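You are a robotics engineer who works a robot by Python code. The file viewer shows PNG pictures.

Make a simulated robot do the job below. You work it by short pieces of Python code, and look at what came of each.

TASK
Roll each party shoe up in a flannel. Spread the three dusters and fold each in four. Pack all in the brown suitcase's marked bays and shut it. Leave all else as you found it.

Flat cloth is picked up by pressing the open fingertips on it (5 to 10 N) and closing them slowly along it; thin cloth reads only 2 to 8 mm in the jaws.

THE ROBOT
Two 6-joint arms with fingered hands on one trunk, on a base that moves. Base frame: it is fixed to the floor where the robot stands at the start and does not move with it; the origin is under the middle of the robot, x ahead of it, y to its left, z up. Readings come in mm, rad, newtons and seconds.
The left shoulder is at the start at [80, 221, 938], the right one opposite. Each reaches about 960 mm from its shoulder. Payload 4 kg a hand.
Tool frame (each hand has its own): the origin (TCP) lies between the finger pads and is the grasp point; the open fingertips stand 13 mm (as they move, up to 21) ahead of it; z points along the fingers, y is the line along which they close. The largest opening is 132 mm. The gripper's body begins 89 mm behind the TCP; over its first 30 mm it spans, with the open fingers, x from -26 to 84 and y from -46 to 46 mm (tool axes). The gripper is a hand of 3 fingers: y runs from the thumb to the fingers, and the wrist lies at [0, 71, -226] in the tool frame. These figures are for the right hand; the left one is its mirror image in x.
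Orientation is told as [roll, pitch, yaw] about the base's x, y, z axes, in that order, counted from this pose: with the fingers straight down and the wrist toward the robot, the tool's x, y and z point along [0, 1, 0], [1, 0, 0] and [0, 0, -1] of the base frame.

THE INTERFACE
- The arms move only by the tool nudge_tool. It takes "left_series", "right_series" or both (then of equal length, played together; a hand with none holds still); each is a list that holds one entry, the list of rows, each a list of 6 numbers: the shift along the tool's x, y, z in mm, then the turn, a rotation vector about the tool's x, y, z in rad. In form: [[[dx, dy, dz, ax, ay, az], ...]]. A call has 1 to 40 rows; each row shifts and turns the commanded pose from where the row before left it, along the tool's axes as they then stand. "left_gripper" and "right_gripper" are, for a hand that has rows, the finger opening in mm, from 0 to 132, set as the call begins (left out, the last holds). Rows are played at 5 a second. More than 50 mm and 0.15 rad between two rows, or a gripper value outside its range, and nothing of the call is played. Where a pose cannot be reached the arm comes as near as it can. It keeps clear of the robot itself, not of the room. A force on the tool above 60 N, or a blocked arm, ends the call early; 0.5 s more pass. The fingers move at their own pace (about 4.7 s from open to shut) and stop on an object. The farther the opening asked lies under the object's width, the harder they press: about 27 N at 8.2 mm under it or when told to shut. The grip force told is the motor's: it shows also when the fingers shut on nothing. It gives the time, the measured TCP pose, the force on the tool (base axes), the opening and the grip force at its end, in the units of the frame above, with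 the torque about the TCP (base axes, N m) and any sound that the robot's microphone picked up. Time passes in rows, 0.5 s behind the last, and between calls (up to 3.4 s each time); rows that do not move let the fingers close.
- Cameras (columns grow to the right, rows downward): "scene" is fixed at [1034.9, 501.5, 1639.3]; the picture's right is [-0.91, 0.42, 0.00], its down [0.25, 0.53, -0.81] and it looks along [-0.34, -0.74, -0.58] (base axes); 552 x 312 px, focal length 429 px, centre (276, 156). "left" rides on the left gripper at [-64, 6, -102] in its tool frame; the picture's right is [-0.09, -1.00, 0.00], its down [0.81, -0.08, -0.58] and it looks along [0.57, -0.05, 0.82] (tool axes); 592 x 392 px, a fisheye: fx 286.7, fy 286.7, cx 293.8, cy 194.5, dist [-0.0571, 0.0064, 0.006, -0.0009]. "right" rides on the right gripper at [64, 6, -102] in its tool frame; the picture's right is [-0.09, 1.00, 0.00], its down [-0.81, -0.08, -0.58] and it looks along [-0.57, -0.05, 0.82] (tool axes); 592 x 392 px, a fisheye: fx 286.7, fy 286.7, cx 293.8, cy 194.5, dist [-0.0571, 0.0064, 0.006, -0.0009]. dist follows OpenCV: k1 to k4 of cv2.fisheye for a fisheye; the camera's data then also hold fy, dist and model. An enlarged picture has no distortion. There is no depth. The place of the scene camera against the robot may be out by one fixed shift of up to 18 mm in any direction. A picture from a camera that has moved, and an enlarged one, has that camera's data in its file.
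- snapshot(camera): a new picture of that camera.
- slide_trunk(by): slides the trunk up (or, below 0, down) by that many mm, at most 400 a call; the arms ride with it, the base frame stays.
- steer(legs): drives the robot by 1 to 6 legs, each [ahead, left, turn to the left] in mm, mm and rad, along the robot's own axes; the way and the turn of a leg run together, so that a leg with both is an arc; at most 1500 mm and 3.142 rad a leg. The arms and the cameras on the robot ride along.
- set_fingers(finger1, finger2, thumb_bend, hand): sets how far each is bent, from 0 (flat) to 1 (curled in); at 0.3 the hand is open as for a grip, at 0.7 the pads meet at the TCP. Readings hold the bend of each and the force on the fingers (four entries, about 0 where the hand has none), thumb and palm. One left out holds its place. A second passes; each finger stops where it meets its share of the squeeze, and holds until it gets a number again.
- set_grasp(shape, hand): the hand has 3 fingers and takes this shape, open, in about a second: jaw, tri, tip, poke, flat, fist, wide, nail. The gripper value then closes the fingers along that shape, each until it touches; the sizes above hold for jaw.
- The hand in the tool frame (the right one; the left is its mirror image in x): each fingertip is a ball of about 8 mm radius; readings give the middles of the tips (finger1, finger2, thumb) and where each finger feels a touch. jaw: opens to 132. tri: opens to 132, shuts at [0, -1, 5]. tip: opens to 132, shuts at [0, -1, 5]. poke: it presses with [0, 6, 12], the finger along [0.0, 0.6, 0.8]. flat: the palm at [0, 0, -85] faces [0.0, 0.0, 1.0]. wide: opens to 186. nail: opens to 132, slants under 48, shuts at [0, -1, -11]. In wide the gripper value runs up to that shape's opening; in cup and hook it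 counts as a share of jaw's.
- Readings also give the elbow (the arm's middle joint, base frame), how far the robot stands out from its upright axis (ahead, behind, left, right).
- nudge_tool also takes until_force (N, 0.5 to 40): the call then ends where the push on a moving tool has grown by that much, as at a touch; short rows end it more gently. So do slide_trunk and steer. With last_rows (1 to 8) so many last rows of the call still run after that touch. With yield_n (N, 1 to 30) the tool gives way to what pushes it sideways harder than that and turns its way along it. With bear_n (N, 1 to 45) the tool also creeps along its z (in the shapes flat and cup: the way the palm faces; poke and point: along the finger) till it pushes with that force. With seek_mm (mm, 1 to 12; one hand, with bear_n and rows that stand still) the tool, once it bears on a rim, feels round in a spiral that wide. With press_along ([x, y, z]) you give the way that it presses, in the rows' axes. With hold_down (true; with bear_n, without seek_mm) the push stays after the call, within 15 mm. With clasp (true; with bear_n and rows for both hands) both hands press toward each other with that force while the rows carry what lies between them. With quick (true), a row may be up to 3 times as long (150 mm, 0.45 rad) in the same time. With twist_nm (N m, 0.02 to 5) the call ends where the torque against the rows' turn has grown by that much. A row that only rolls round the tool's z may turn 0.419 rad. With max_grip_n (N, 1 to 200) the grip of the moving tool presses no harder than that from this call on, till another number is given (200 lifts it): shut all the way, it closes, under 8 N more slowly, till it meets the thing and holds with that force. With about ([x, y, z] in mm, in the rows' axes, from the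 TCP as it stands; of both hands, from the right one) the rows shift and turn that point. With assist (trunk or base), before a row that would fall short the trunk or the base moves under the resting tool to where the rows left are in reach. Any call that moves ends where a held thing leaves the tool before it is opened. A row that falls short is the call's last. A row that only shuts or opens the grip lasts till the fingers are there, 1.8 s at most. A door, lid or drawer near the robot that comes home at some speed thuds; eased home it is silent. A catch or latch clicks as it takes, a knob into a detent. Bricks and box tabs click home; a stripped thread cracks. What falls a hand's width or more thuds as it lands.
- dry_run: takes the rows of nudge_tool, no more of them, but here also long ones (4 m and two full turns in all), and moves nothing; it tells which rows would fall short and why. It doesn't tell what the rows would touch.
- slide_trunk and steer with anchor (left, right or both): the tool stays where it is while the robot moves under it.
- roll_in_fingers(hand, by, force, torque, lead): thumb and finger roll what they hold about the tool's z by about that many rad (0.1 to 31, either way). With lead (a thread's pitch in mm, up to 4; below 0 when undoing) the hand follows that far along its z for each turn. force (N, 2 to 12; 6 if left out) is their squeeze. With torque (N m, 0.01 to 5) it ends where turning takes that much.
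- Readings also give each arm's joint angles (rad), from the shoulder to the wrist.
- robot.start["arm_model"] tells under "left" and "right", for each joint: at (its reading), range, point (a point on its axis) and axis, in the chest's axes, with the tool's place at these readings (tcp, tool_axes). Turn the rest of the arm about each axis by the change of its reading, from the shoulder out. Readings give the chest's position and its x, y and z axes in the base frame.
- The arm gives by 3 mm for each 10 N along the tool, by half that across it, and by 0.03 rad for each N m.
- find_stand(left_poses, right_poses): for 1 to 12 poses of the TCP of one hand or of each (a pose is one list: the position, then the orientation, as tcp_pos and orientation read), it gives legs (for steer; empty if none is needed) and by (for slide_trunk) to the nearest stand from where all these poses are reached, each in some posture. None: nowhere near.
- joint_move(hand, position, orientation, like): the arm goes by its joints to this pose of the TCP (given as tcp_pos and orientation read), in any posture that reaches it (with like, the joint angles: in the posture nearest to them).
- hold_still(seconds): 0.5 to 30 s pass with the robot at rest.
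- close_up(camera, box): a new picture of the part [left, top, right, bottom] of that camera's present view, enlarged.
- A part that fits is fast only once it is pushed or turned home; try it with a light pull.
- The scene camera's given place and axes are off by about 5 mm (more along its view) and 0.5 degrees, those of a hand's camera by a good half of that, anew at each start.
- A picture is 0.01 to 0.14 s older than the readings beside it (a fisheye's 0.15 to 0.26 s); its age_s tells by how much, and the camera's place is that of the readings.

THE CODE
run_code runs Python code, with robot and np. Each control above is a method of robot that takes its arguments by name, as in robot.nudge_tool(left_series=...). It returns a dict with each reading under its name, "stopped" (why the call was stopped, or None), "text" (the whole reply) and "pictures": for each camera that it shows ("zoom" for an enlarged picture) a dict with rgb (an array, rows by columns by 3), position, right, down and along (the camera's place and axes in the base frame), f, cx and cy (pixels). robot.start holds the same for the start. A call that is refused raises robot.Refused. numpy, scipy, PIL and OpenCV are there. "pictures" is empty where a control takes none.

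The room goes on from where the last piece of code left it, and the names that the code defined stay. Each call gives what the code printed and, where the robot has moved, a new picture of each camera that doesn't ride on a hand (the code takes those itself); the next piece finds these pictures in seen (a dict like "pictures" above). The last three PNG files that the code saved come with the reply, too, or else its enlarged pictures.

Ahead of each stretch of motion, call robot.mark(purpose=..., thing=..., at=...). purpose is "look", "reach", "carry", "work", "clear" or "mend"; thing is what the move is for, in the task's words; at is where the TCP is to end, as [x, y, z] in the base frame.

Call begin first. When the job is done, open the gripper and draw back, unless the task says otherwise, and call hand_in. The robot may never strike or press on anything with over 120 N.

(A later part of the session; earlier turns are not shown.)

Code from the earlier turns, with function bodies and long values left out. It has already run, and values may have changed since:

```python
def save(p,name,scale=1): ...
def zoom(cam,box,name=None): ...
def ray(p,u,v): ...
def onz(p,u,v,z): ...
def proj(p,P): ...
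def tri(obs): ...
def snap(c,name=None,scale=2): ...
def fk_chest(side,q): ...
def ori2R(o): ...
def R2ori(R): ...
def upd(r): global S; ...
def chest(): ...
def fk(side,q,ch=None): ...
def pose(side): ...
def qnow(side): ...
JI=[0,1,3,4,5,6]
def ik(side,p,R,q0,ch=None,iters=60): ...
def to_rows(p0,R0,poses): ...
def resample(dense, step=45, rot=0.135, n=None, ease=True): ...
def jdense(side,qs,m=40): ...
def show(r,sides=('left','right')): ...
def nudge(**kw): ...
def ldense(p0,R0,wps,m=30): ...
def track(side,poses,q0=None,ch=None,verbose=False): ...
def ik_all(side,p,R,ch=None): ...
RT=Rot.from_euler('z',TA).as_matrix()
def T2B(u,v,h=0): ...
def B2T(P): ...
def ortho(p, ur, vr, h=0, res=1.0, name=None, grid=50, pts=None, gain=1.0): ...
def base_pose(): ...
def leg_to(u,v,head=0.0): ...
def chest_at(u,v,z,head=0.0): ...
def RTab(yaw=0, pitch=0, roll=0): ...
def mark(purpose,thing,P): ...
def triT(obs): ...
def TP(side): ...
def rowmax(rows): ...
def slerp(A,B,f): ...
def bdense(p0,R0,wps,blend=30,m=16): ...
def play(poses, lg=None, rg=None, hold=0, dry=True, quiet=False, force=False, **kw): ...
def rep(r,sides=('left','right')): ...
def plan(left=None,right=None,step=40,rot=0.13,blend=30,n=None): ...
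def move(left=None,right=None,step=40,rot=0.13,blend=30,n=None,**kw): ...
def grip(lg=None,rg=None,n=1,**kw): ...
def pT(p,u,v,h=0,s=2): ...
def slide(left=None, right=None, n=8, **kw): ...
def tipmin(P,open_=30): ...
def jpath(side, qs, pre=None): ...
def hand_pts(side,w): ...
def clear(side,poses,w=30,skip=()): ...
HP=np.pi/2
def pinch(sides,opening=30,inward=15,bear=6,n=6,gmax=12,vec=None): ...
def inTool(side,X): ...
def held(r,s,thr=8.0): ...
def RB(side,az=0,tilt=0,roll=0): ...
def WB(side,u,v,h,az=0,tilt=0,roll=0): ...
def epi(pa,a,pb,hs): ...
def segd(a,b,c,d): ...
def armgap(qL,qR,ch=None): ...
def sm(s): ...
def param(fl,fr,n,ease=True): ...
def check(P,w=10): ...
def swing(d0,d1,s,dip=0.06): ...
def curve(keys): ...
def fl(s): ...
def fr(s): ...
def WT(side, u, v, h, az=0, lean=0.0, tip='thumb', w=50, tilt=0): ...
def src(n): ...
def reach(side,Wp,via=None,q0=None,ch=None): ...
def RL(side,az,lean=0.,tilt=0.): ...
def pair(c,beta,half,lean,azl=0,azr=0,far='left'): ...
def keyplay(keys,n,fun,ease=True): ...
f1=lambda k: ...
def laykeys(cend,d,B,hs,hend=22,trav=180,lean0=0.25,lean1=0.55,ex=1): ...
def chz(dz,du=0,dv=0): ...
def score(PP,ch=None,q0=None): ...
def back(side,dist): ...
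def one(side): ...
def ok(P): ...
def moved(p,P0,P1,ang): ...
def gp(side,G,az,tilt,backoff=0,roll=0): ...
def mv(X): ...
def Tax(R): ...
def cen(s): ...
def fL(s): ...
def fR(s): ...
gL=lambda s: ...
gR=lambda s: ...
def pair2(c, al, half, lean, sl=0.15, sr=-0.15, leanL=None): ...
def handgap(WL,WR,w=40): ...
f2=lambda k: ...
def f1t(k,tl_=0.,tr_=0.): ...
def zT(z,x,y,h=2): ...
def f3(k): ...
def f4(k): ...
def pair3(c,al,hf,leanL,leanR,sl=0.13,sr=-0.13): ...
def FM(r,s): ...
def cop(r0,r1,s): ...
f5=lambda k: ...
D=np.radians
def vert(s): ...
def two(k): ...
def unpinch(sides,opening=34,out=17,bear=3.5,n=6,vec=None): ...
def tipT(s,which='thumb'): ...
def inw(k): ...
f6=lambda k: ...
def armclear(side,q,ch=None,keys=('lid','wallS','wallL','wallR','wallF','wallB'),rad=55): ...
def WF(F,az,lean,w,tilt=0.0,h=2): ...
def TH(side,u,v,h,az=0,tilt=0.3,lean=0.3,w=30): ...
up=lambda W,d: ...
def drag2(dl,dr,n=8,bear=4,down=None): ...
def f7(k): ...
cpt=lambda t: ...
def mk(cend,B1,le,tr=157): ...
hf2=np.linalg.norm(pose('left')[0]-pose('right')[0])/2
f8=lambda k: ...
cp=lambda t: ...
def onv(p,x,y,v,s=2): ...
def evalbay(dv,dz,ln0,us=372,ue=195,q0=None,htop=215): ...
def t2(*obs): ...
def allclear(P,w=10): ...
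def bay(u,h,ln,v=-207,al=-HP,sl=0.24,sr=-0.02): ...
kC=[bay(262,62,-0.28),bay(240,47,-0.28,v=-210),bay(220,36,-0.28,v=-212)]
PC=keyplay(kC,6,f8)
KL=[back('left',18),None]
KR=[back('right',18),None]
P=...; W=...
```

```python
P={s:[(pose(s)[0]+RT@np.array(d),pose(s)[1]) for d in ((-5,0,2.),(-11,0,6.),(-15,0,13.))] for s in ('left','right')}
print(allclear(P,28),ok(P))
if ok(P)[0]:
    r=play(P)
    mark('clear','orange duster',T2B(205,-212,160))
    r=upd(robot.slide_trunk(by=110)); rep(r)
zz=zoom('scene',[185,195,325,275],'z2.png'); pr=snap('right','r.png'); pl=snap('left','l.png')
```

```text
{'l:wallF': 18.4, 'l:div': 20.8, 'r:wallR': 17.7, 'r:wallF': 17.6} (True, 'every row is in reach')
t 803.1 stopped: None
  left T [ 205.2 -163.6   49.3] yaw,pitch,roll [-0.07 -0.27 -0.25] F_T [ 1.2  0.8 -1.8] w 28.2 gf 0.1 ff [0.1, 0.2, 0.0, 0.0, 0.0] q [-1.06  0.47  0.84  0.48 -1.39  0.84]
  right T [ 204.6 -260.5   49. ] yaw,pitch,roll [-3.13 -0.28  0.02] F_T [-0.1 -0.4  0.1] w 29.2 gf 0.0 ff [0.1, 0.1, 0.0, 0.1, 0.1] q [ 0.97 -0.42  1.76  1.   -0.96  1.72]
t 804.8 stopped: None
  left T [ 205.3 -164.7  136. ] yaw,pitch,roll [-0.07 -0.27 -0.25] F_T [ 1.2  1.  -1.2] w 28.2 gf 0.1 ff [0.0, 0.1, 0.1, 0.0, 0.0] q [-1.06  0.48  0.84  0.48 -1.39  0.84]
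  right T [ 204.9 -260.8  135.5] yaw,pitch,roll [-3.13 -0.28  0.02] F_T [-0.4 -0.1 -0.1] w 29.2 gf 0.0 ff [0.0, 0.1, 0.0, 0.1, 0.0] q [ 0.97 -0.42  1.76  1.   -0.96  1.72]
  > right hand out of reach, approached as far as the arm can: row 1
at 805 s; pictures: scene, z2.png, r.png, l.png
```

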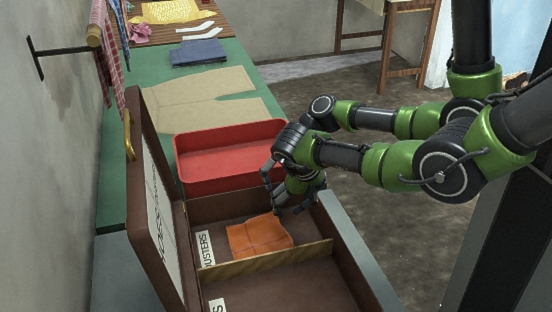

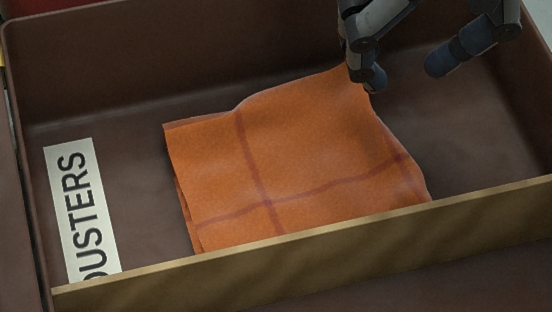

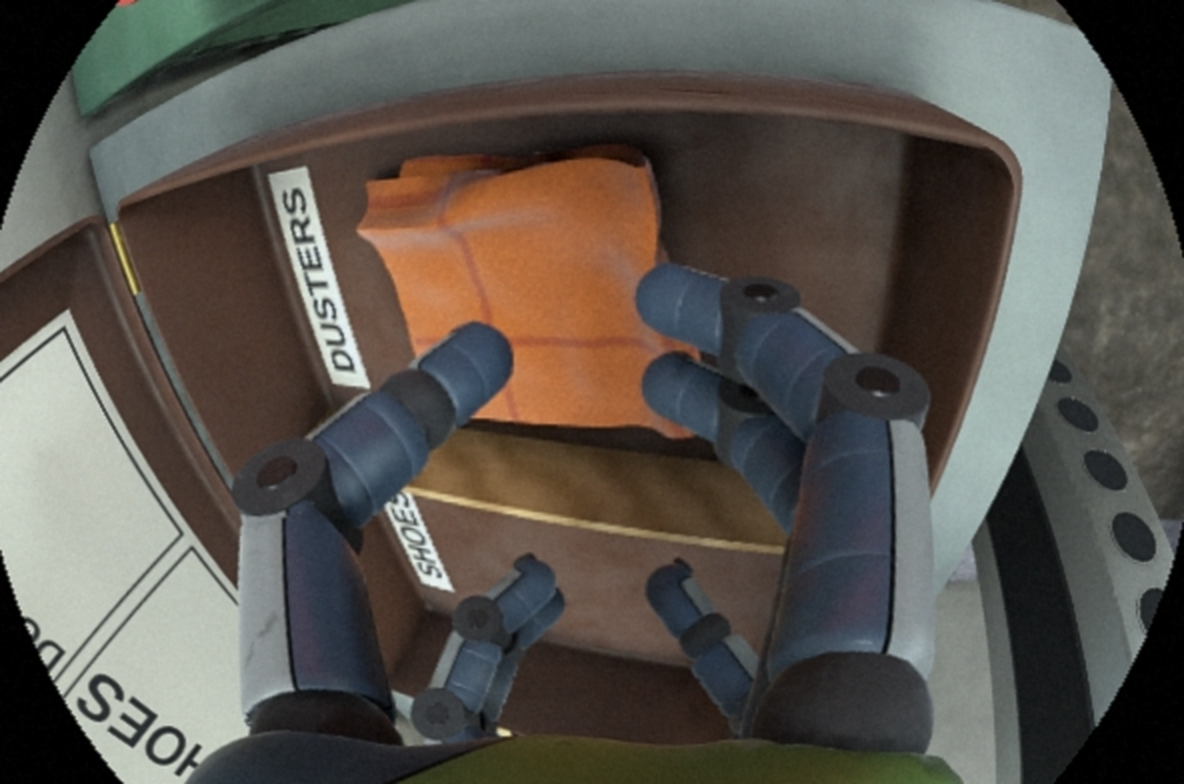

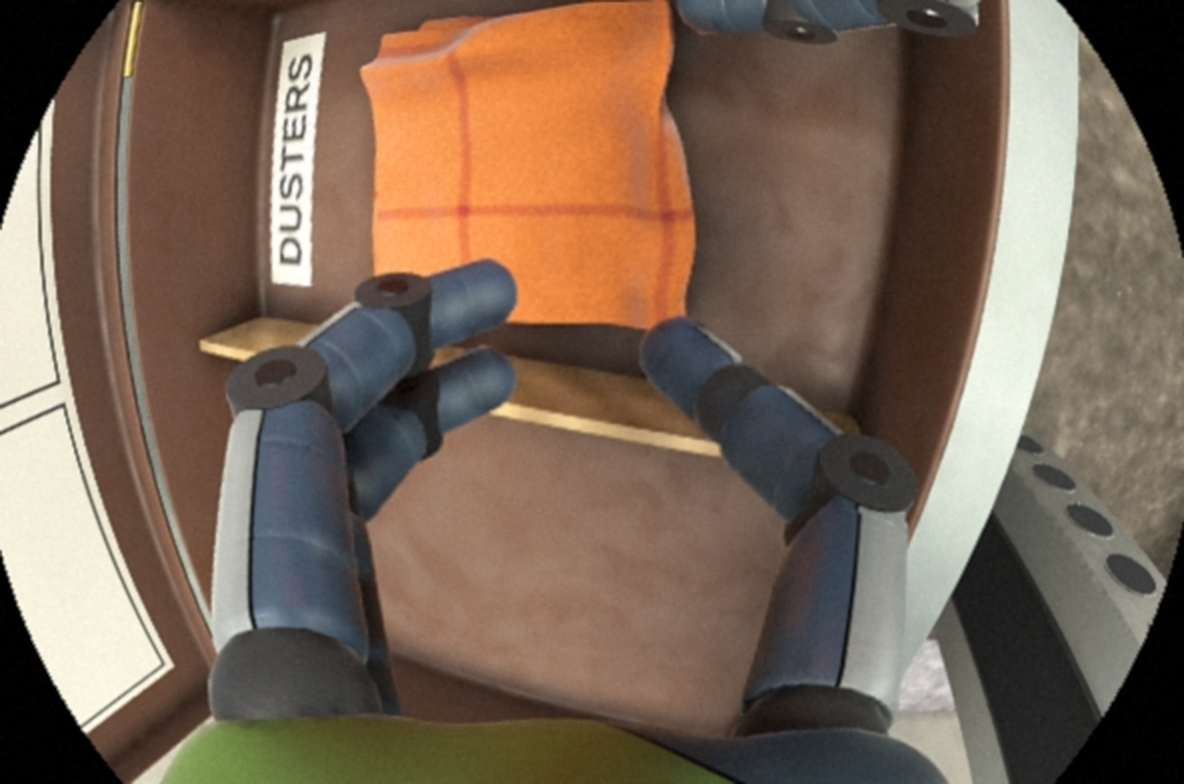

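```python
ortho(pl,(100,460),(-320,-90),h=16,res=0.5,name='o1.png'); ortho(pr,(100,460),(-320,-90),h=16,res=0.5,name='o2.png')
print(B2T(chest()[0]))
b,h=base_pose(); bT=B2T(np.r_[b,0]); print(bT)
qS={'left':np.array(qnow('left')),'right':np.array(qnow('right'))}
qS['left'][JI]=[-0.52,0.09,1.36,0.35,-1.17,1.73]; qS['right'][JI]=[-0.15,0.43,0.74,1.13,-1.17,1.41]
cz=B2T(chest()[0])[2]
for nm,c in (('teal',(320,390)),('yellow',(488,412))):
  for bv in (250,330,410,490):
    for hz in (560,620,680,720):
        ch=chz(hz-cz,0,bv-bT[1])
        PP=keyplay([[c[0],c[1],100,0,0,0,1,0.13,-0.13],[c[0],c[1],17,0,0,0,1,0.13,-0.13]],3,f8)
        sc=score(PP,ch,qS)
        if max(sc[s][0] for s in sc)<1: print(nm,bv,hz,sc)
```

```text
[-122.072  126.232  807.   ]
[-122.072  126.232 -780.   ]
Traceback (most recent call last):
  File "code314", line 11, in <module>
    PP=keyplay([[c[0],c[1],100,0,0,0,1,0.13,-0.13],[c[0],c[1],17,0,0,0,1,0.13,-0.13]],3,f8)
  File "code107", line 9, in keyplay
    cv=curve(keys); ss=np.linspace(0,1,n+1)[1:]
  File "code91", line 5, in curve
    return PC(d,K,axis=0)
TypeError: 'dict' object is not callable
at 805 s; pictures: o1.png, o2.png
```

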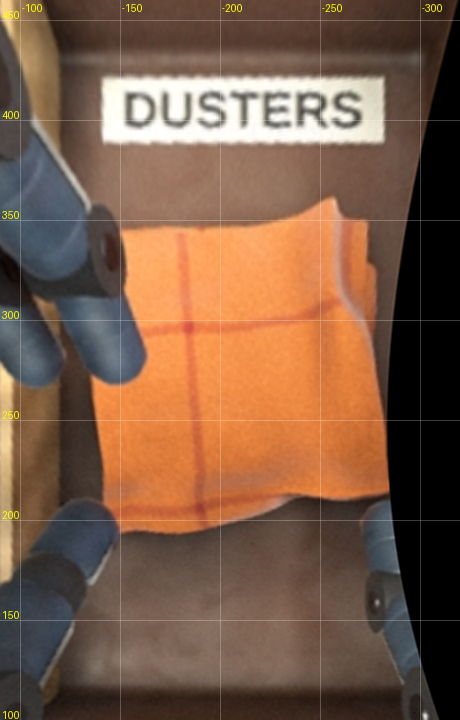

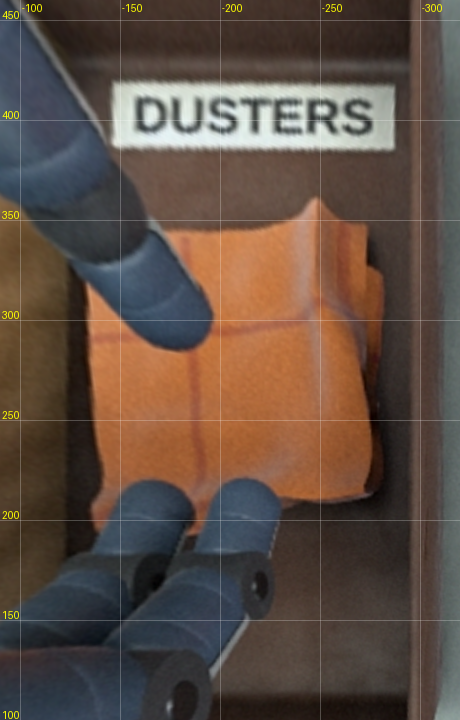

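```python
from scipy.interpolate import PchipInterpolator as PC
for nm,c in (('teal',(320,390)),('yellow',(488,412))):
  for bv in (250,330,410,490):
    for hz in (500,560,620,680,720):
        ch=chz(hz-cz,0,bv-bT[1])
        PP=keyplay([[c[0],c[1],100,0,0,0,1,0.13,-0.13],[c[0],c[1],17,0,0,0,1,0.13,-0.13]],3,f8)
        sc=score(PP,ch,qS)
        if max(sc[s][0] for s in sc)<1: print(nm,bv,hz,sc)
```

```text
teal 250 500 {'left': (0.0, 'q5', 1.94, 'q6', 1.94, 'elb', 2.22), 'right': (0.0, 'q5', 1.66, 'q6', 2.38, 'elb', 1.44)}
teal 250 560 {'left': (0.0, 'q5', 1.79, 'q6', 1.81, 'elb', 2.07), 'right': (0.0, 'q5', 1.54, 'q6', 2.29, 'elb', 1.3)}
teal 250 620 {'left': (0.0, 'q5', 1.65, 'q6', 1.68, 'elb', 1.91), 'right': (0.1, 'q5', 1.4, 'q6', 2.19, 'elb', 1.1)}
teal 250 680 {'left': (0.0, 'q5', 1.51, 'q6', 1.57, 'elb', 1.72), 'right': (0.1, 'q5', 1.26, 'q6', 2.07, 'elb', 0.83)}
teal 250 720 {'left': (0.0, 'q5', 1.42, 'q6', 1.5, 'elb', 1.58), 'right': (0.1, 'q5', 1.15, 'q6', 1.98, 'elb', 0.5)}
teal 330 500 {'left': (0.1, 'q5', 1.8, 'q6', 2.12, 'elb', 2.18), 'right': (0.0, 'q5', 1.78, 'q6', 2.32, 'elb', 1.6)}
teal 330 560 {'left': (0.0, 'q5', 1.64, 'q6', 2.0, 'elb', 2.04), 'right': (0.0, 'q5', 1.66, 'q6', 2.22, 'elb', 1.46)}
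teal 330 620 {'left': (0.1, 'q5', 1.49, 'q6', 1.89, 'elb', 1.88), 'right': (0.0, 'q5', 1.53, 'q6', 2.11, 'elb', 1.29)}
teal 330 680 {'left': (0.0, 'q5', 1.35, 'q6', 1.79, 'elb', 1.69), 'right': (0.0, 'q5', 1.39, 'q6', 2.0, 'elb', 1.06)}
teal 330 720 {'left': (0.0, 'q5', 1.26, 'q6', 1.71, 'elb', 1.54), 'right': (0.1, 'q5', 1.3, 'q6', 1.92, 'elb', 0.85)}
teal 410 500 {'left': (0.0, 'q5', 1.69, 'q6', 2.27, 'elb', 2.1), 'right': (0.0, 'q5', 1.9, 'q6', 2.24, 'elb', 1.71)}
teal 410 560 {'left': (0.0, 'q5', 1.53, 'q6', 2.17, 'elb', 1.96), 'right': (0.0, 'q5', 1.78, 'q6', 2.12, 'elb', 1.57)}
teal 410 620 {'left': (0.1, 'q5', 1.38, 'q6', 2.08, 'elb', 1.8), 'right': (0.0, 'q5', 1.65, 'q6', 2.01, 'elb', 1.4)}
teal 410 680 {'left': (0.0, 'q5', 1.23, 'q6', 1.99, 'elb', 1.61), 'right': (0.0, 'q5', 1.52, 'q6', 1.9, 'elb', 1.19)}
teal 410 720 {'left': (0.0, 'q5', 1.13, 'q6', 1.92, 'elb', 1.46), 'right': (0.1, 'q5', 1.43, 'q6', 1.82, 'elb', 1.01)}
teal 490 560 {'left': (0.0, 'q5', 1.44, 'q6', 2.31, 'elb', 1.83), 'right': (0.0, 'q5', 1.9, 'q6', 2.01, 'elb', 1.63)}
teal 490 620 {'left': (0.1, 'q5', 1.29, 'q6', 2.24, 'elb', 1.67), 'right': (0.0, 'q5', 1.77, 'q6', 1.89, 'elb', 1.46)}
teal 490 680 {'left': (0.0, 'q5', 1.13, 'q6', 2.15, 'elb', 1.47), 'right': (0.0, 'q5', 1.64, 'q6', 1.78, 'elb', 1.26)}
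teal 490 720 {'left': (0.0, 'q5', 1.03, 'q6', 2.09, 'elb', 1.32), 'right': (0.0, 'q5', 1.55, 'q6', 1.7, 'elb', 1.08)}
yellow 330 500 {'left': (0.0, 'q5', 1.8, 'q6', 1.95, 'elb', 1.7), 'right': (0.1, 'q5', 1.55, 'q6', 2.03, 'elb', 0.67)}
yellow 410 500 {'left': (0.0, 'q5', 1.69, 'q6', 2.05, 'elb', 1.64), 'right': (0.1, 'q5', 1.69, 'q6', 1.99, 'elb', 0.89)}
yellow 410 560 {'left': (0.1, 'q5', 1.56, 'q6', 1.95, 'elb', 1.5), 'right': (0.1, 'q5', 1.57, 'q6', 1.89, 'elb', 0.63)}
yellow 490 500 {'left': (0.0, 'q5', 1.59, 'q6', 2.13, 'elb', 1.52), 'right': (0.1, 'q5', 1.8, 'q6', 1.93, 'elb', 0.99)}
yellow 490 560 {'left': (0.0, 'q5', 1.45, 'q6', 2.05, 'elb', 1.38), 'right': (0.1, 'q5', 1.68, 'q6', 1.82, 'elb', 0.78)}
yellow 490 620 {'left': (0.0, 'q5', 1.32, 'q6', 1.96, 'elb', 1.19), 'right': (0.8, 'q5', 1.54, 'q6', 1.69, 'elb', 0.21)}
at 805 s; pictures: none, as the robot has not moved
```

```python
def keynow(lnL,lnR,sl,sr):
    pL,pR=TP('left'),TP('right'); c=(pL+pR)/2; return [*c,np.arctan2(*(pR-pL)[[1,0]]),lnL,lnR,np.linalg.norm(pR-pL)/2-hf2,sl,sr]
k0=keynow(-0.28,-0.28,0.24,-0.02); print(np.round(k0,2))
keys=[k0,[245,-170,160,D(-84),-0.2,-0.2,6,0.22,-0.05],[285,-30,178,D(-52),-0.08,-0.08,8,0.18,-0.1],[310,110,182,D(-18),0,0,6,0.14,-0.13],[320,216,180,0,0,0,3,0.13,-0.13]]
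P=keyplay(keys,22,f8); check(P,40); print(score(P),allclear(P,40),min(handgap(a,b,40) for a,b in zip(P['left'],P['right'])))
```

```text
[ 205.1  -212.75  135.75   -1.57   -0.28   -0.28    0.9     0.24   -0.02]
left ik 0.0 end q [-0.21 -0.24  1.83  0.67 -1.35  1.67] {} rowmax [23.187  0.116]
right ik 0.0 end q [-0.49  0.35  1.13  0.69 -1.29  1.98] {'lid1': (0.9, 18), 'lid2': (9.1, 18), 'lid3': (24.3, 21)} rowmax [31.646  0.116]
armgap 99.0
every row is in reach
{'left': (0.0, 'q5', 1.6, 'q6', 1.67, 'elb', 0.87), 'right': (0.0, 'q5', 1.31, 'q6', 2.2, 'elb', 1.13)} {'r:lid1': 0.9, 'r:lid2': 9.1, 'r:lid3': 24.3} 11.5
at 805 s; pictures: scene
```

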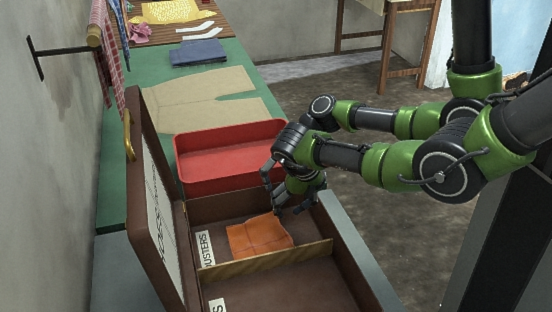

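```python
keys=[k0,[235,-170,160,D(-84),-0.2,-0.2,6,0.22,-0.05],[262,-30,178,D(-52),-0.08,-0.08,8,0.18,-0.1],[275,110,184,D(-18),0,0,6,0.14,-0.13],[290,216,185,0,0,0,3,0.13,-0.13]]
P=keyplay(keys,20,f8); print(score(P),allclear(P,40),ok(P))
if ok(P)[0] and min(list(allclear(P,40).values())+[25])>15:
    mark('reach','teal duster',T2B(320,390,85))
    r=play(P,lg=38,rg=38)
    r=upd(robot.steer(legs=[leg_to(-122,300)]))
    r=upd(robot.slide_trunk(by=-100)); rep(r)
pr=snap('right','r.png'); pl=snap('left','l.png')
```

```text
{'left': (0.0, 'q5', 1.59, 'q6', 1.69, 'elb', 0.88), 'right': (0.0, 'q5', 1.32, 'q6', 2.19, 'elb', 1.27)} {} (True, 'every row is in reach')
t 809.9 stopped: None
  left T [239.  217.6 184.9] yaw,pitch,roll [ 1.57 -0.14 -0.  ] F_T [ 1.6  0.4 -1.1] w 37.9 gf 0.1 ff [0.1, 0.0, 0.1, 0.0, 0.1] q [-0.24 -0.33  1.92  0.67 -1.33  1.68]
  right T [340.4 217.5 186.3] yaw,pitch,roll [-1.57  0.13  0.  ] F_T [ 0.1 -0.7  0.5] w 38.4 gf 0.0 ff [0.0, 0.0, 0.0, 0.0, 0.0] q [-0.52  0.26  1.29  0.68 -1.32  2.05]
t 813.9 stopped: None
  left T [238.4 386.1  85.4] yaw,pitch,roll [ 1.57 -0.14 -0.  ] F_T [ 1.9  0.9 -1.7] w 37.9 gf 0.1 ff [0.1, 0.0, 0.0, 0.0, 0.0] q [-0.24 -0.33  1.92  0.67 -1.33  1.68]
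  right T [340.  385.3  86.7] yaw,pitch,roll [-1.57  0.13  0.  ] F_T [0.1 0.2 0.2] w 38.4 gf 0.0 ff [0.0, 0.0, 0.1, 0.0, 0.0] q [-0.52  0.26  1.29  0.68 -1.32  2.05]
at 814 s; pictures: scene, r.png, l.png
```

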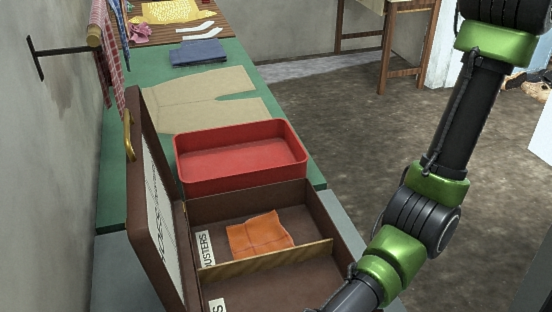

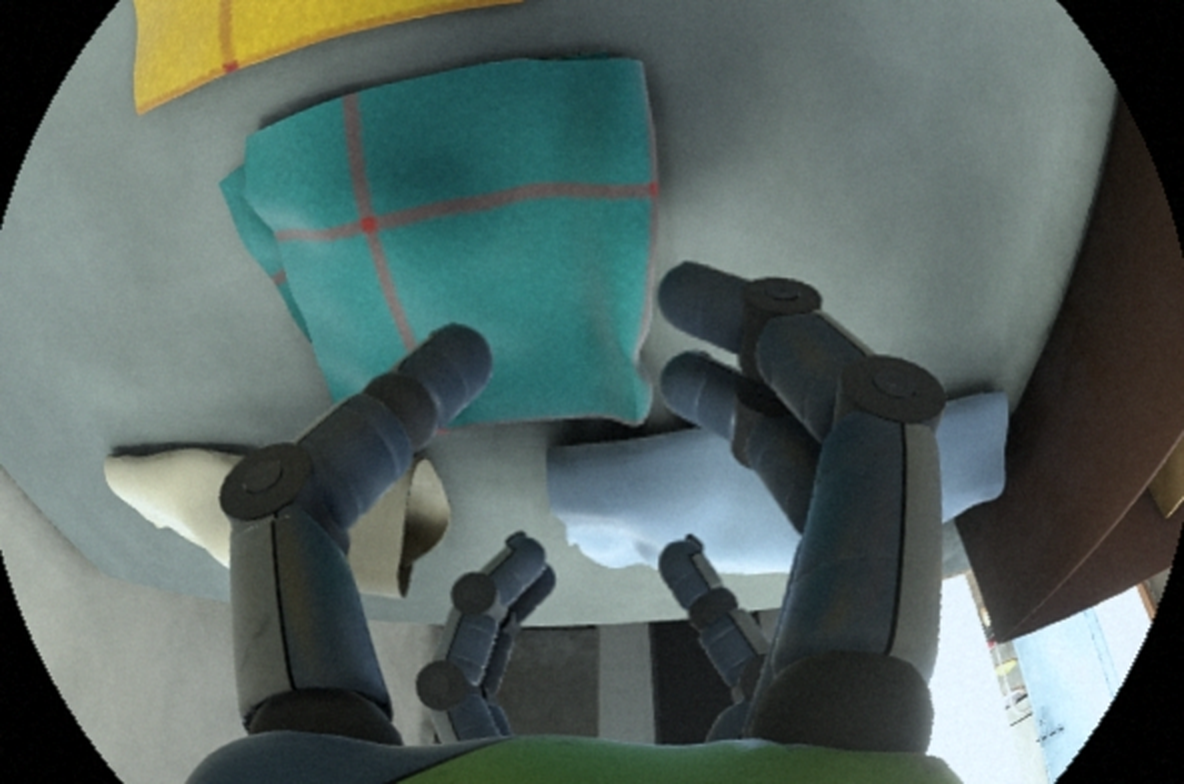

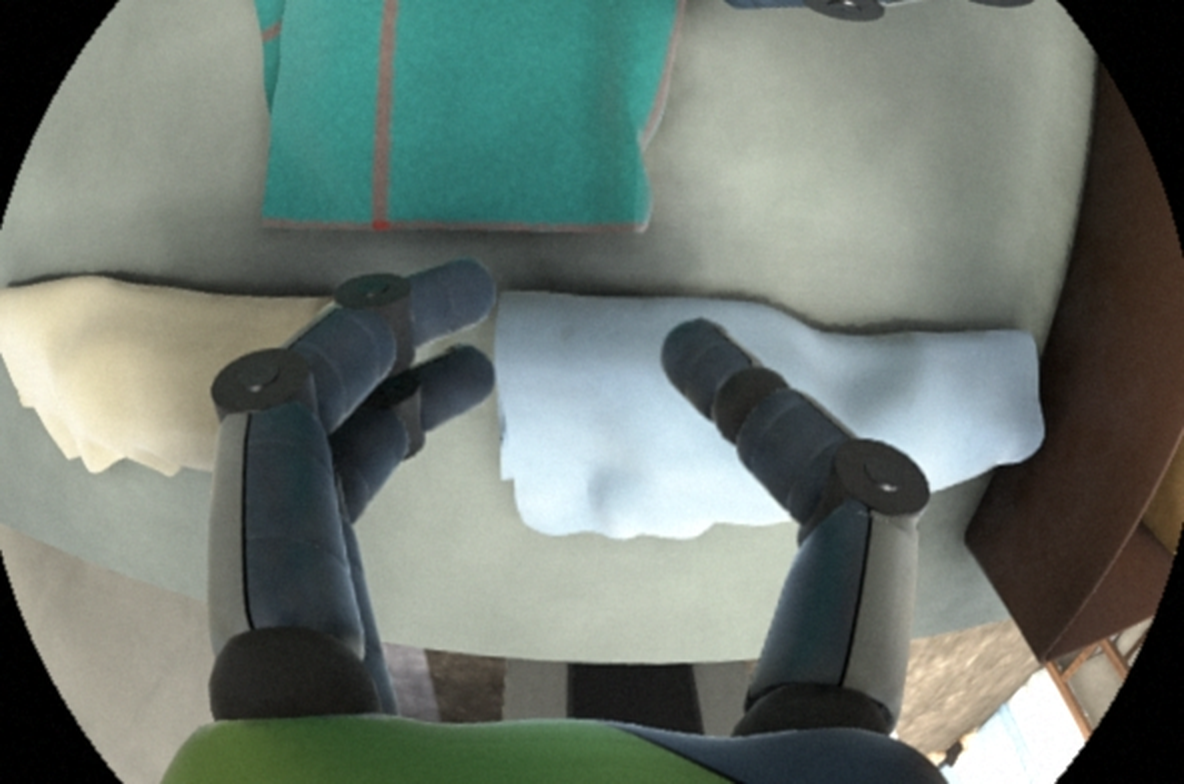

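```python
ortho(pl,(200,430),(320,550),h=8,res=0.35,name='o1.png',grid=25); ortho(pr,(200,430),(320,550),h=8,res=0.35,name='o2.png',grid=25)
print('near spine corner',t2((pl,646,228),(pr,645,421)))
print('near open corner',pT(pl,264,220,6))
print('far spine',pT(pr,641,62,8),pT(pr,655,188,8))
```

```text
near spine corner (array([257.6, 370.1,  28. ]), array([0.5, 0.5]))
near open corner [252.  507.2   6. ]
far spine [386.1 364.2   8. ] [343.2 362.3   8. ]
at 814 s; pictures: o1.png, o2.png
```

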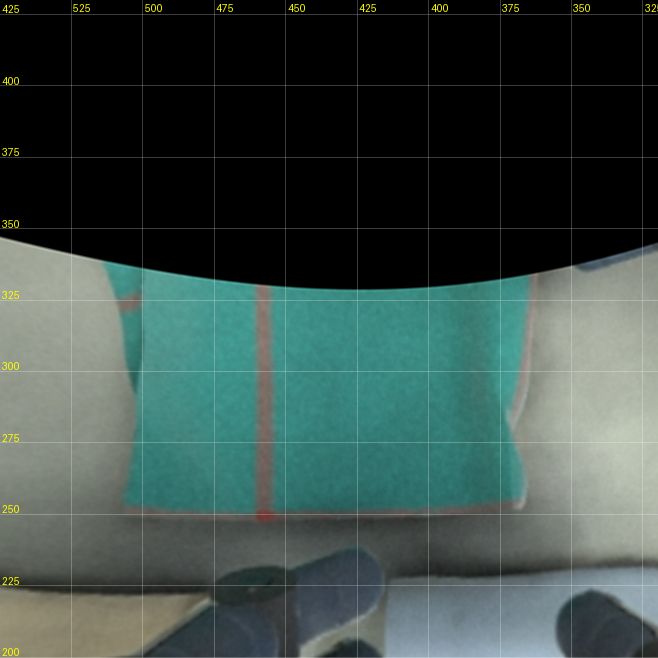

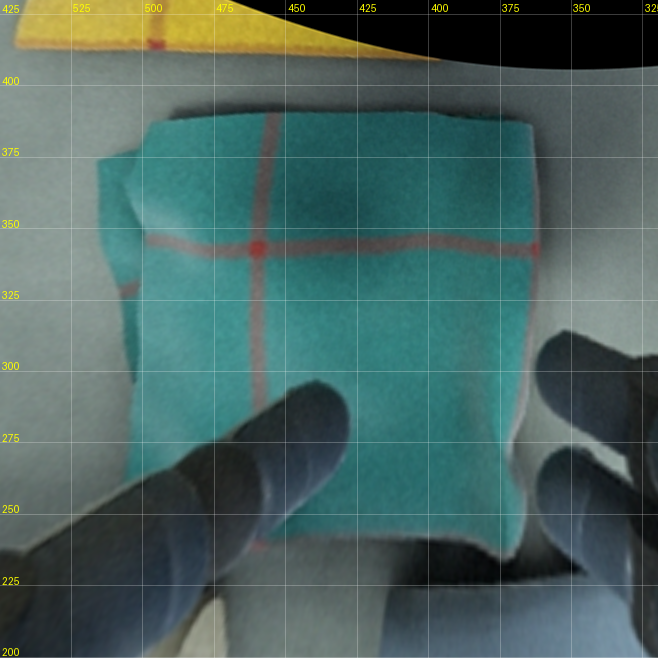

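```python
k0=keynow(0,0,0.13,-0.13)
kt=lambda h:[321.5,379,h,D(-3),-0.06,-0.06,0,0.15,-0.13]
keys=[k0,[312,381,68,D(-2),-0.03,-0.03,1.5,0.14,-0.13],kt(42),kt(21)]
P=keyplay(keys,7,f8); print(ok(P),min(handgap(a,b,40) for a,b in zip(P['left'],P['right'])))
mark('reach','teal duster',T2B(321,379,18))
r0=play(P,hold=2)
r1=slide((0,0,0),(0,0,0),n=6,bear_n=5)
print(cop(r0,r1,'left'),cop(r0,r1,'right'))
pr=snap('right','r.png'); pl=snap('left','l.png')
```

```text
(True, 'every row is in reach') 13.5
t 816.3 stopped: None
  left T [274.8 380.7  20.6] yaw,pitch,roll [ 1.52 -0.15  0.05] F_T [ 2.1  0.2 -0.8] w 37.9 gf 0.1 ff [0.1, 0.0, 0.1, 0.0, 0.1] q [-0.27 -0.2   1.63  0.64 -1.22  1.57]
  right T [369.3 376.4  20.2] yaw,pitch,roll [-1.62  0.12  0.06] F_T [-0.3 -0.1  0.2] w 38.4 gf 0.0 ff [0.0, 0.0, 0.1, 0.1, 0.0] q [-0.46  0.35  0.95  0.8  -1.12  1.83]
  > left_mean force: [2.02, -0.04, -1.27]
  > right_mean force: [-0.02, -0.16, 0.17]
t 817.8 stopped: None
  left T [275.8 380.5  16.5] yaw,pitch,roll [ 1.52 -0.15  0.05] F_T [-0.2  0.6  5.3] w 38.8 gf 0.0 ff [0.1, 0.0, 0.0, 0.0, 2.8] q [-0.26 -0.19  1.61  0.64 -1.21  1.56]
  right T [368.8 375.9  17.1] yaw,pitch,roll [-1.62  0.12  0.06] F_T [-0.6 -1.2  5.6] w 38.4 gf 0.1 ff [5.4, 0.1, 0.1, 0.1, 0.0] q [-0.46  0.36  0.92  0.8  -1.11  1.81]
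  > left_mean force: [0.64, 0.65, 3.09]
  > left_touch: [-, -, [4.9, -29.9, 14.4]]
  > right_mean force: [-0.29, -0.82, 3.52]
  > right_touch: [[16.2, 25.7, 13.3], -, -]
Fz 6.3 x -14 y -0 Fz 5.4 x 16 y 29
at 818 s; pictures: scene, r.png, l.png
```

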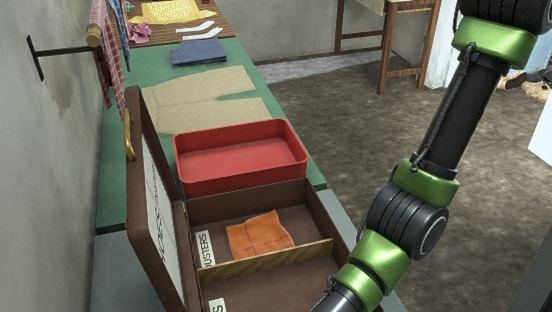

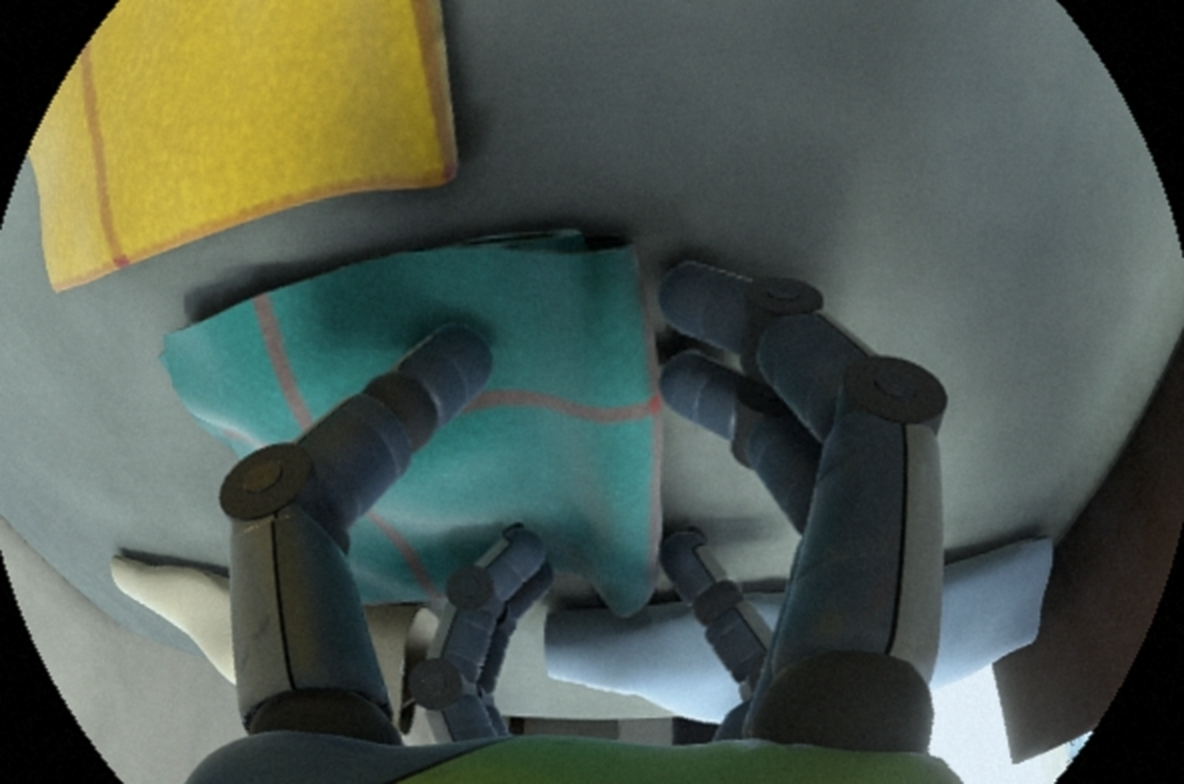

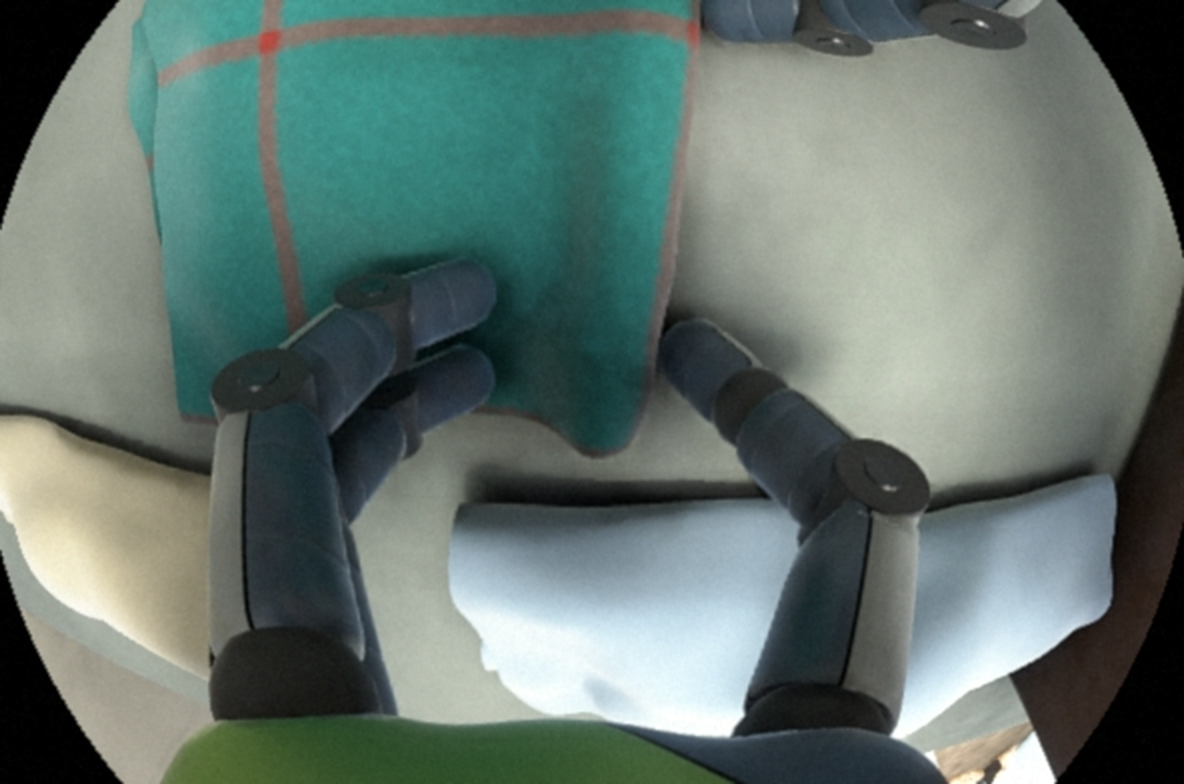

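```python
mark('work','teal duster',T2B(321,394,17))
r1=nudge(left_series=[[[0.]*6]*4],right_series=[[[0,0,0,-0.0125,0,0.]]*2+[[0.]*6]*2],bear_n=6); print(cop(r0,r1,'left'),cop(r0,r1,'right'))
n=7
r=nudge(left_series=[[[0,14/n,0,0,0,0.]]*n+[[0.]*6]*5],right_series=[[[0,-14/n,0,0,0,0.]]*n+[[0.]*6]*5],left_gripper=0,right_gripper=0,bear_n=6,max_grip_n=12); rep(r)
print(r['left_fingertips'],r['right_fingertips'])
pr=snap('right','r.png'); pl=snap('left','l.png')
```

```text
Fz 6.5 x -19 y 8 Fz 6.2 x 16 y 21
t 821.9 stopped: None
  left T [277.7 394.9  16.2] yaw,pitch,roll [ 1.52 -0.15  0.05] F_T [2.3 1.  6. ] w 0.7 gf 12.3 ff [0.0, 0.0, 0.0, 0.0, 0.0] q [-0.22 -0.19  1.62  0.65 -1.24  1.52]
  right T [369.5 389.7  16.5] yaw,pitch,roll [-1.62  0.12  0.04] F_T [-0.8 -2.5  5.6] w 0.3 gf 11.6 ff [3.7, 0.0, 0.0, 0.0, 0.1] q [-0.49  0.39  0.88  0.78 -1.08  1.84]
  > left_mean force: [2.11, 1.16, 5.91]
  > right_mean force: [-1.15, -2.8, 6.58]
  > right_touch: [[16.1, 4.7, 15.3], -, -]
[[-12.5, 9.0, 5.8], [11.9, 10.0, 3.7], [-0.3, -8.5, 3.8]] [[11.5, 5.2, 5.9], [-11.7, 8.6, 5.6], [0.4, -10.0, 3.9]]
at 822 s; pictures: scene, r.png, l.png
```

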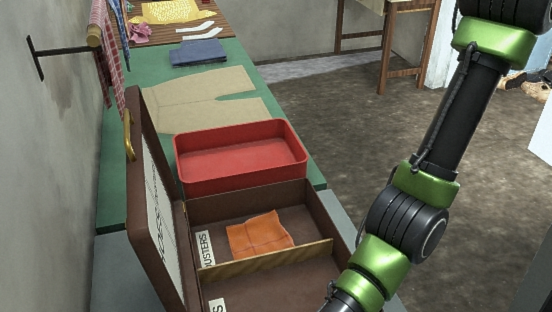

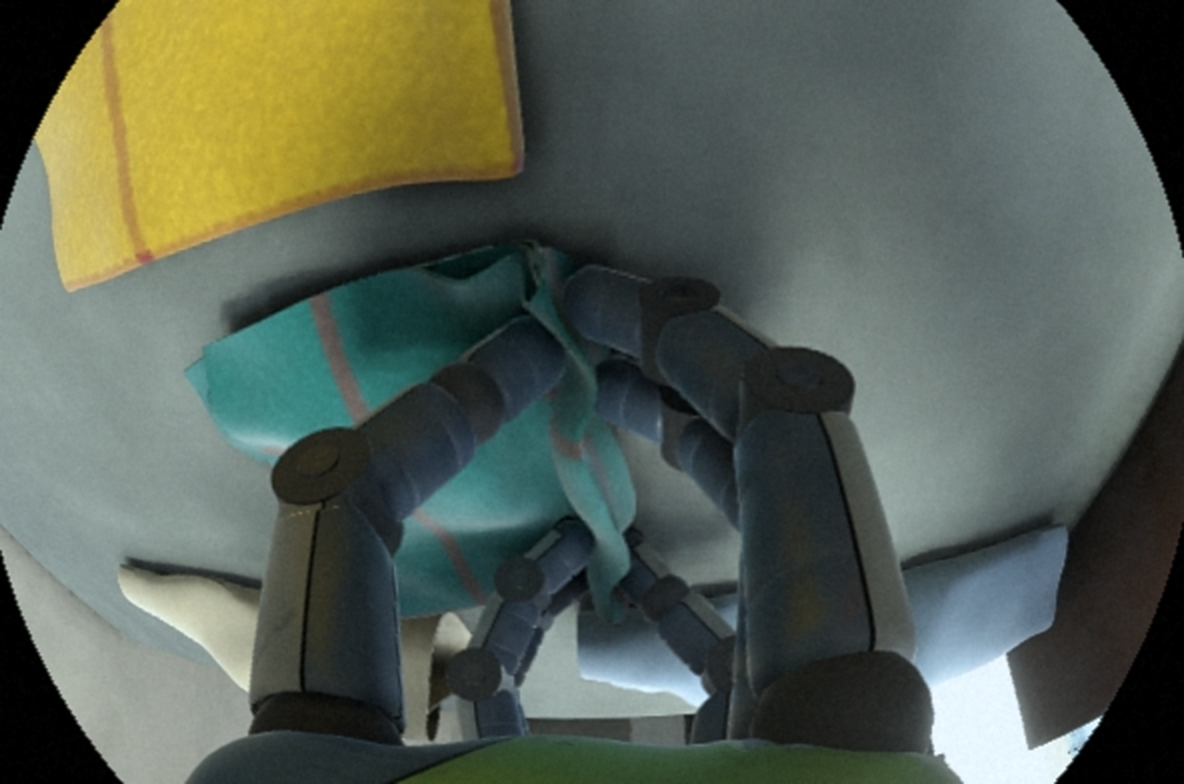

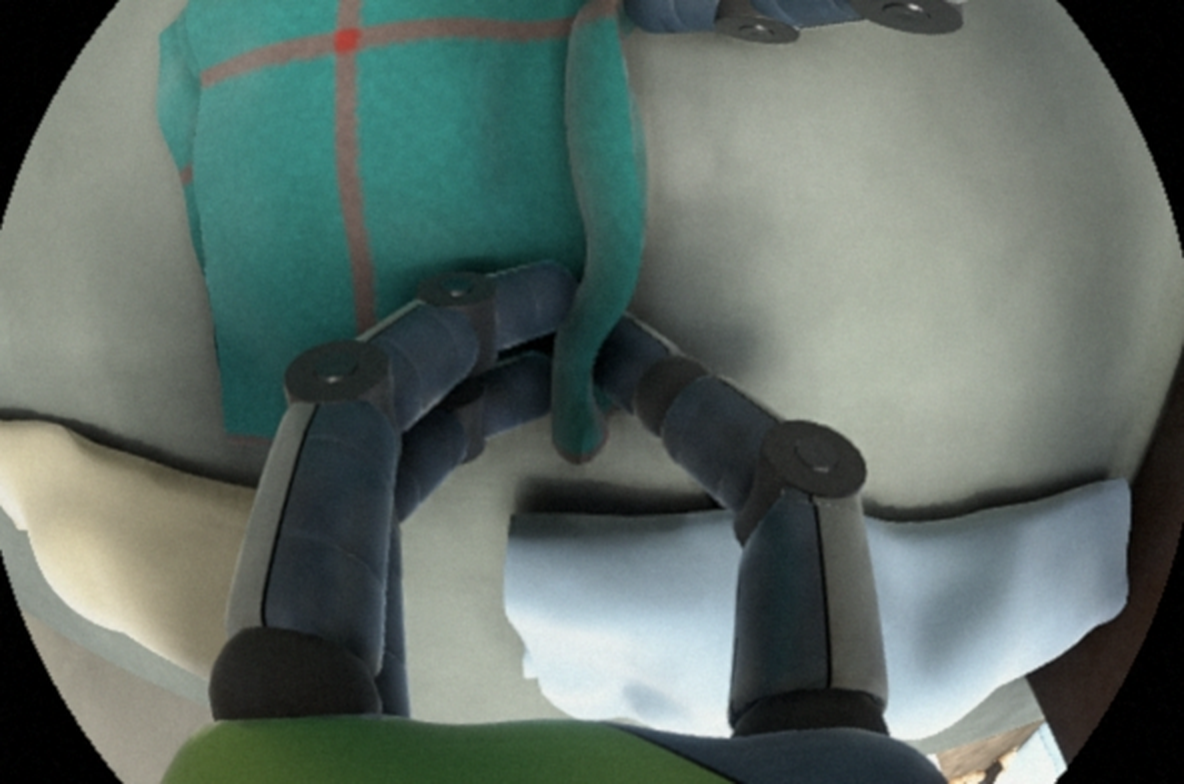

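```python
mark('carry','teal duster to the DUSTERS bay',T2B(335,-207,285))
cz=B2T(chest()[0]); print(cz)
P={s:[(pose(s)[0]+RT@np.array(d),pose(s)[1]) for d in ((0,2,6.),(0,6,18.),(0,11,32.))] for s in ('left','right')}
r=play(P)
r=upd(robot.slide_trunk(by=float(round(785-cz[2])))); rep(r)
print(r['left_fingertips'],r['right_fingertips'])
pr=snap('right','r.png'); pl=snap('left','l.png')
k0=keynow(-0.06,-0.04,0.15,-0.13); print(np.round(k0,2)); bv=B2T(chest()[0])[1]
ex=k0[6]
keys=[k0,[k0[0]-3,k0[1],185,D(-10),-0.12,-0.12,ex,0.17,-0.11],[312,345,245,D(-38),-0.22,-0.22,ex,0.2,-0.07],[312,235,278,D(-68),-0.3,-0.3,ex,0.22,-0.04],[322,100,285,D(-86),-0.3,-0.3,ex,0.24,-0.02],[335,bv-332,285,-HP,-0.3,-0.3,ex,0.24,-0.02]]
P=keyplay(keys,26,f8); print(score(P),allclear(P),ok(P),min(handgap(a,b,10) for a,b in zip(P['left'],P['right'])))
```

```text
[-122.563  298.074  706.9  ]
t 823.1 stopped: None
  left T [276.6 406.6  45.6] yaw,pitch,roll [ 1.52 -0.15  0.05] F_T [ 2.3  0.6 -2.4] w 0.0 gf 12.3 ff [0.0, 0.0, 0.0, 0.2, 0.0] q [-0.19 -0.22  1.73  0.63 -1.32  1.55]
  right T [369.3 401.4  47. ] yaw,pitch,roll [-1.62  0.13  0.04] F_T [-1.4 -0.2 -0.4] w 0.0 gf 5.5 ff [0.1, 0.0, 0.0, 0.1, 0.0] q [-0.51  0.37  1.01  0.74 -1.15  1.94]
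t 824.5 stopped: None
  left T [276.6 406.7 122.7] yaw,pitch,roll [ 1.52 -0.15  0.05] F_T [ 1.6  0.5 -2. ] w 0.0 gf 11.5 ff [0.0, 0.1, 0.0, 0.1, 0.0] q [-0.19 -0.22  1.72  0.63 -1.32  1.54]
  right T [369.3 401.4 124.2] yaw,pitch,roll [-1.62  0.13  0.04] F_T [-0.9 -0.1  0.5] w 0.0 gf 5.5 ff [0.0, 0.1, 0.0, 0.0, 0.1] q [-0.51  0.37  1.    0.74 -1.15  1.94]
[[-12.5, 9.0, 5.8], [11.9, 10.0, 3.7], [-0.3, -8.5, 3.8]] [[12.2, 7.3, 6.3], [-11.5, 8.5, 6.2], [0.4, -10.0, 3.9]]
[322.95 404.05 123.45  -0.06  -0.06  -0.04  -0.72   0.15  -0.13]
{'left': (17.1, 'q5', 2.01, 'q6', 1.57, 'elb', 1.1), 'right': (0.0, 'q5', 1.2, 'q6', 2.97, 'elb', 1.06)} {} (False, 'left hand would fall short: row 13, 15 (row 13: joint 5 at its end (1 is at the shoulder); short by 22.0 mm and 0.087 rad; the last pose is in reach w') 6.4
at 825 s; pictures: scene, r.png, l.png
```

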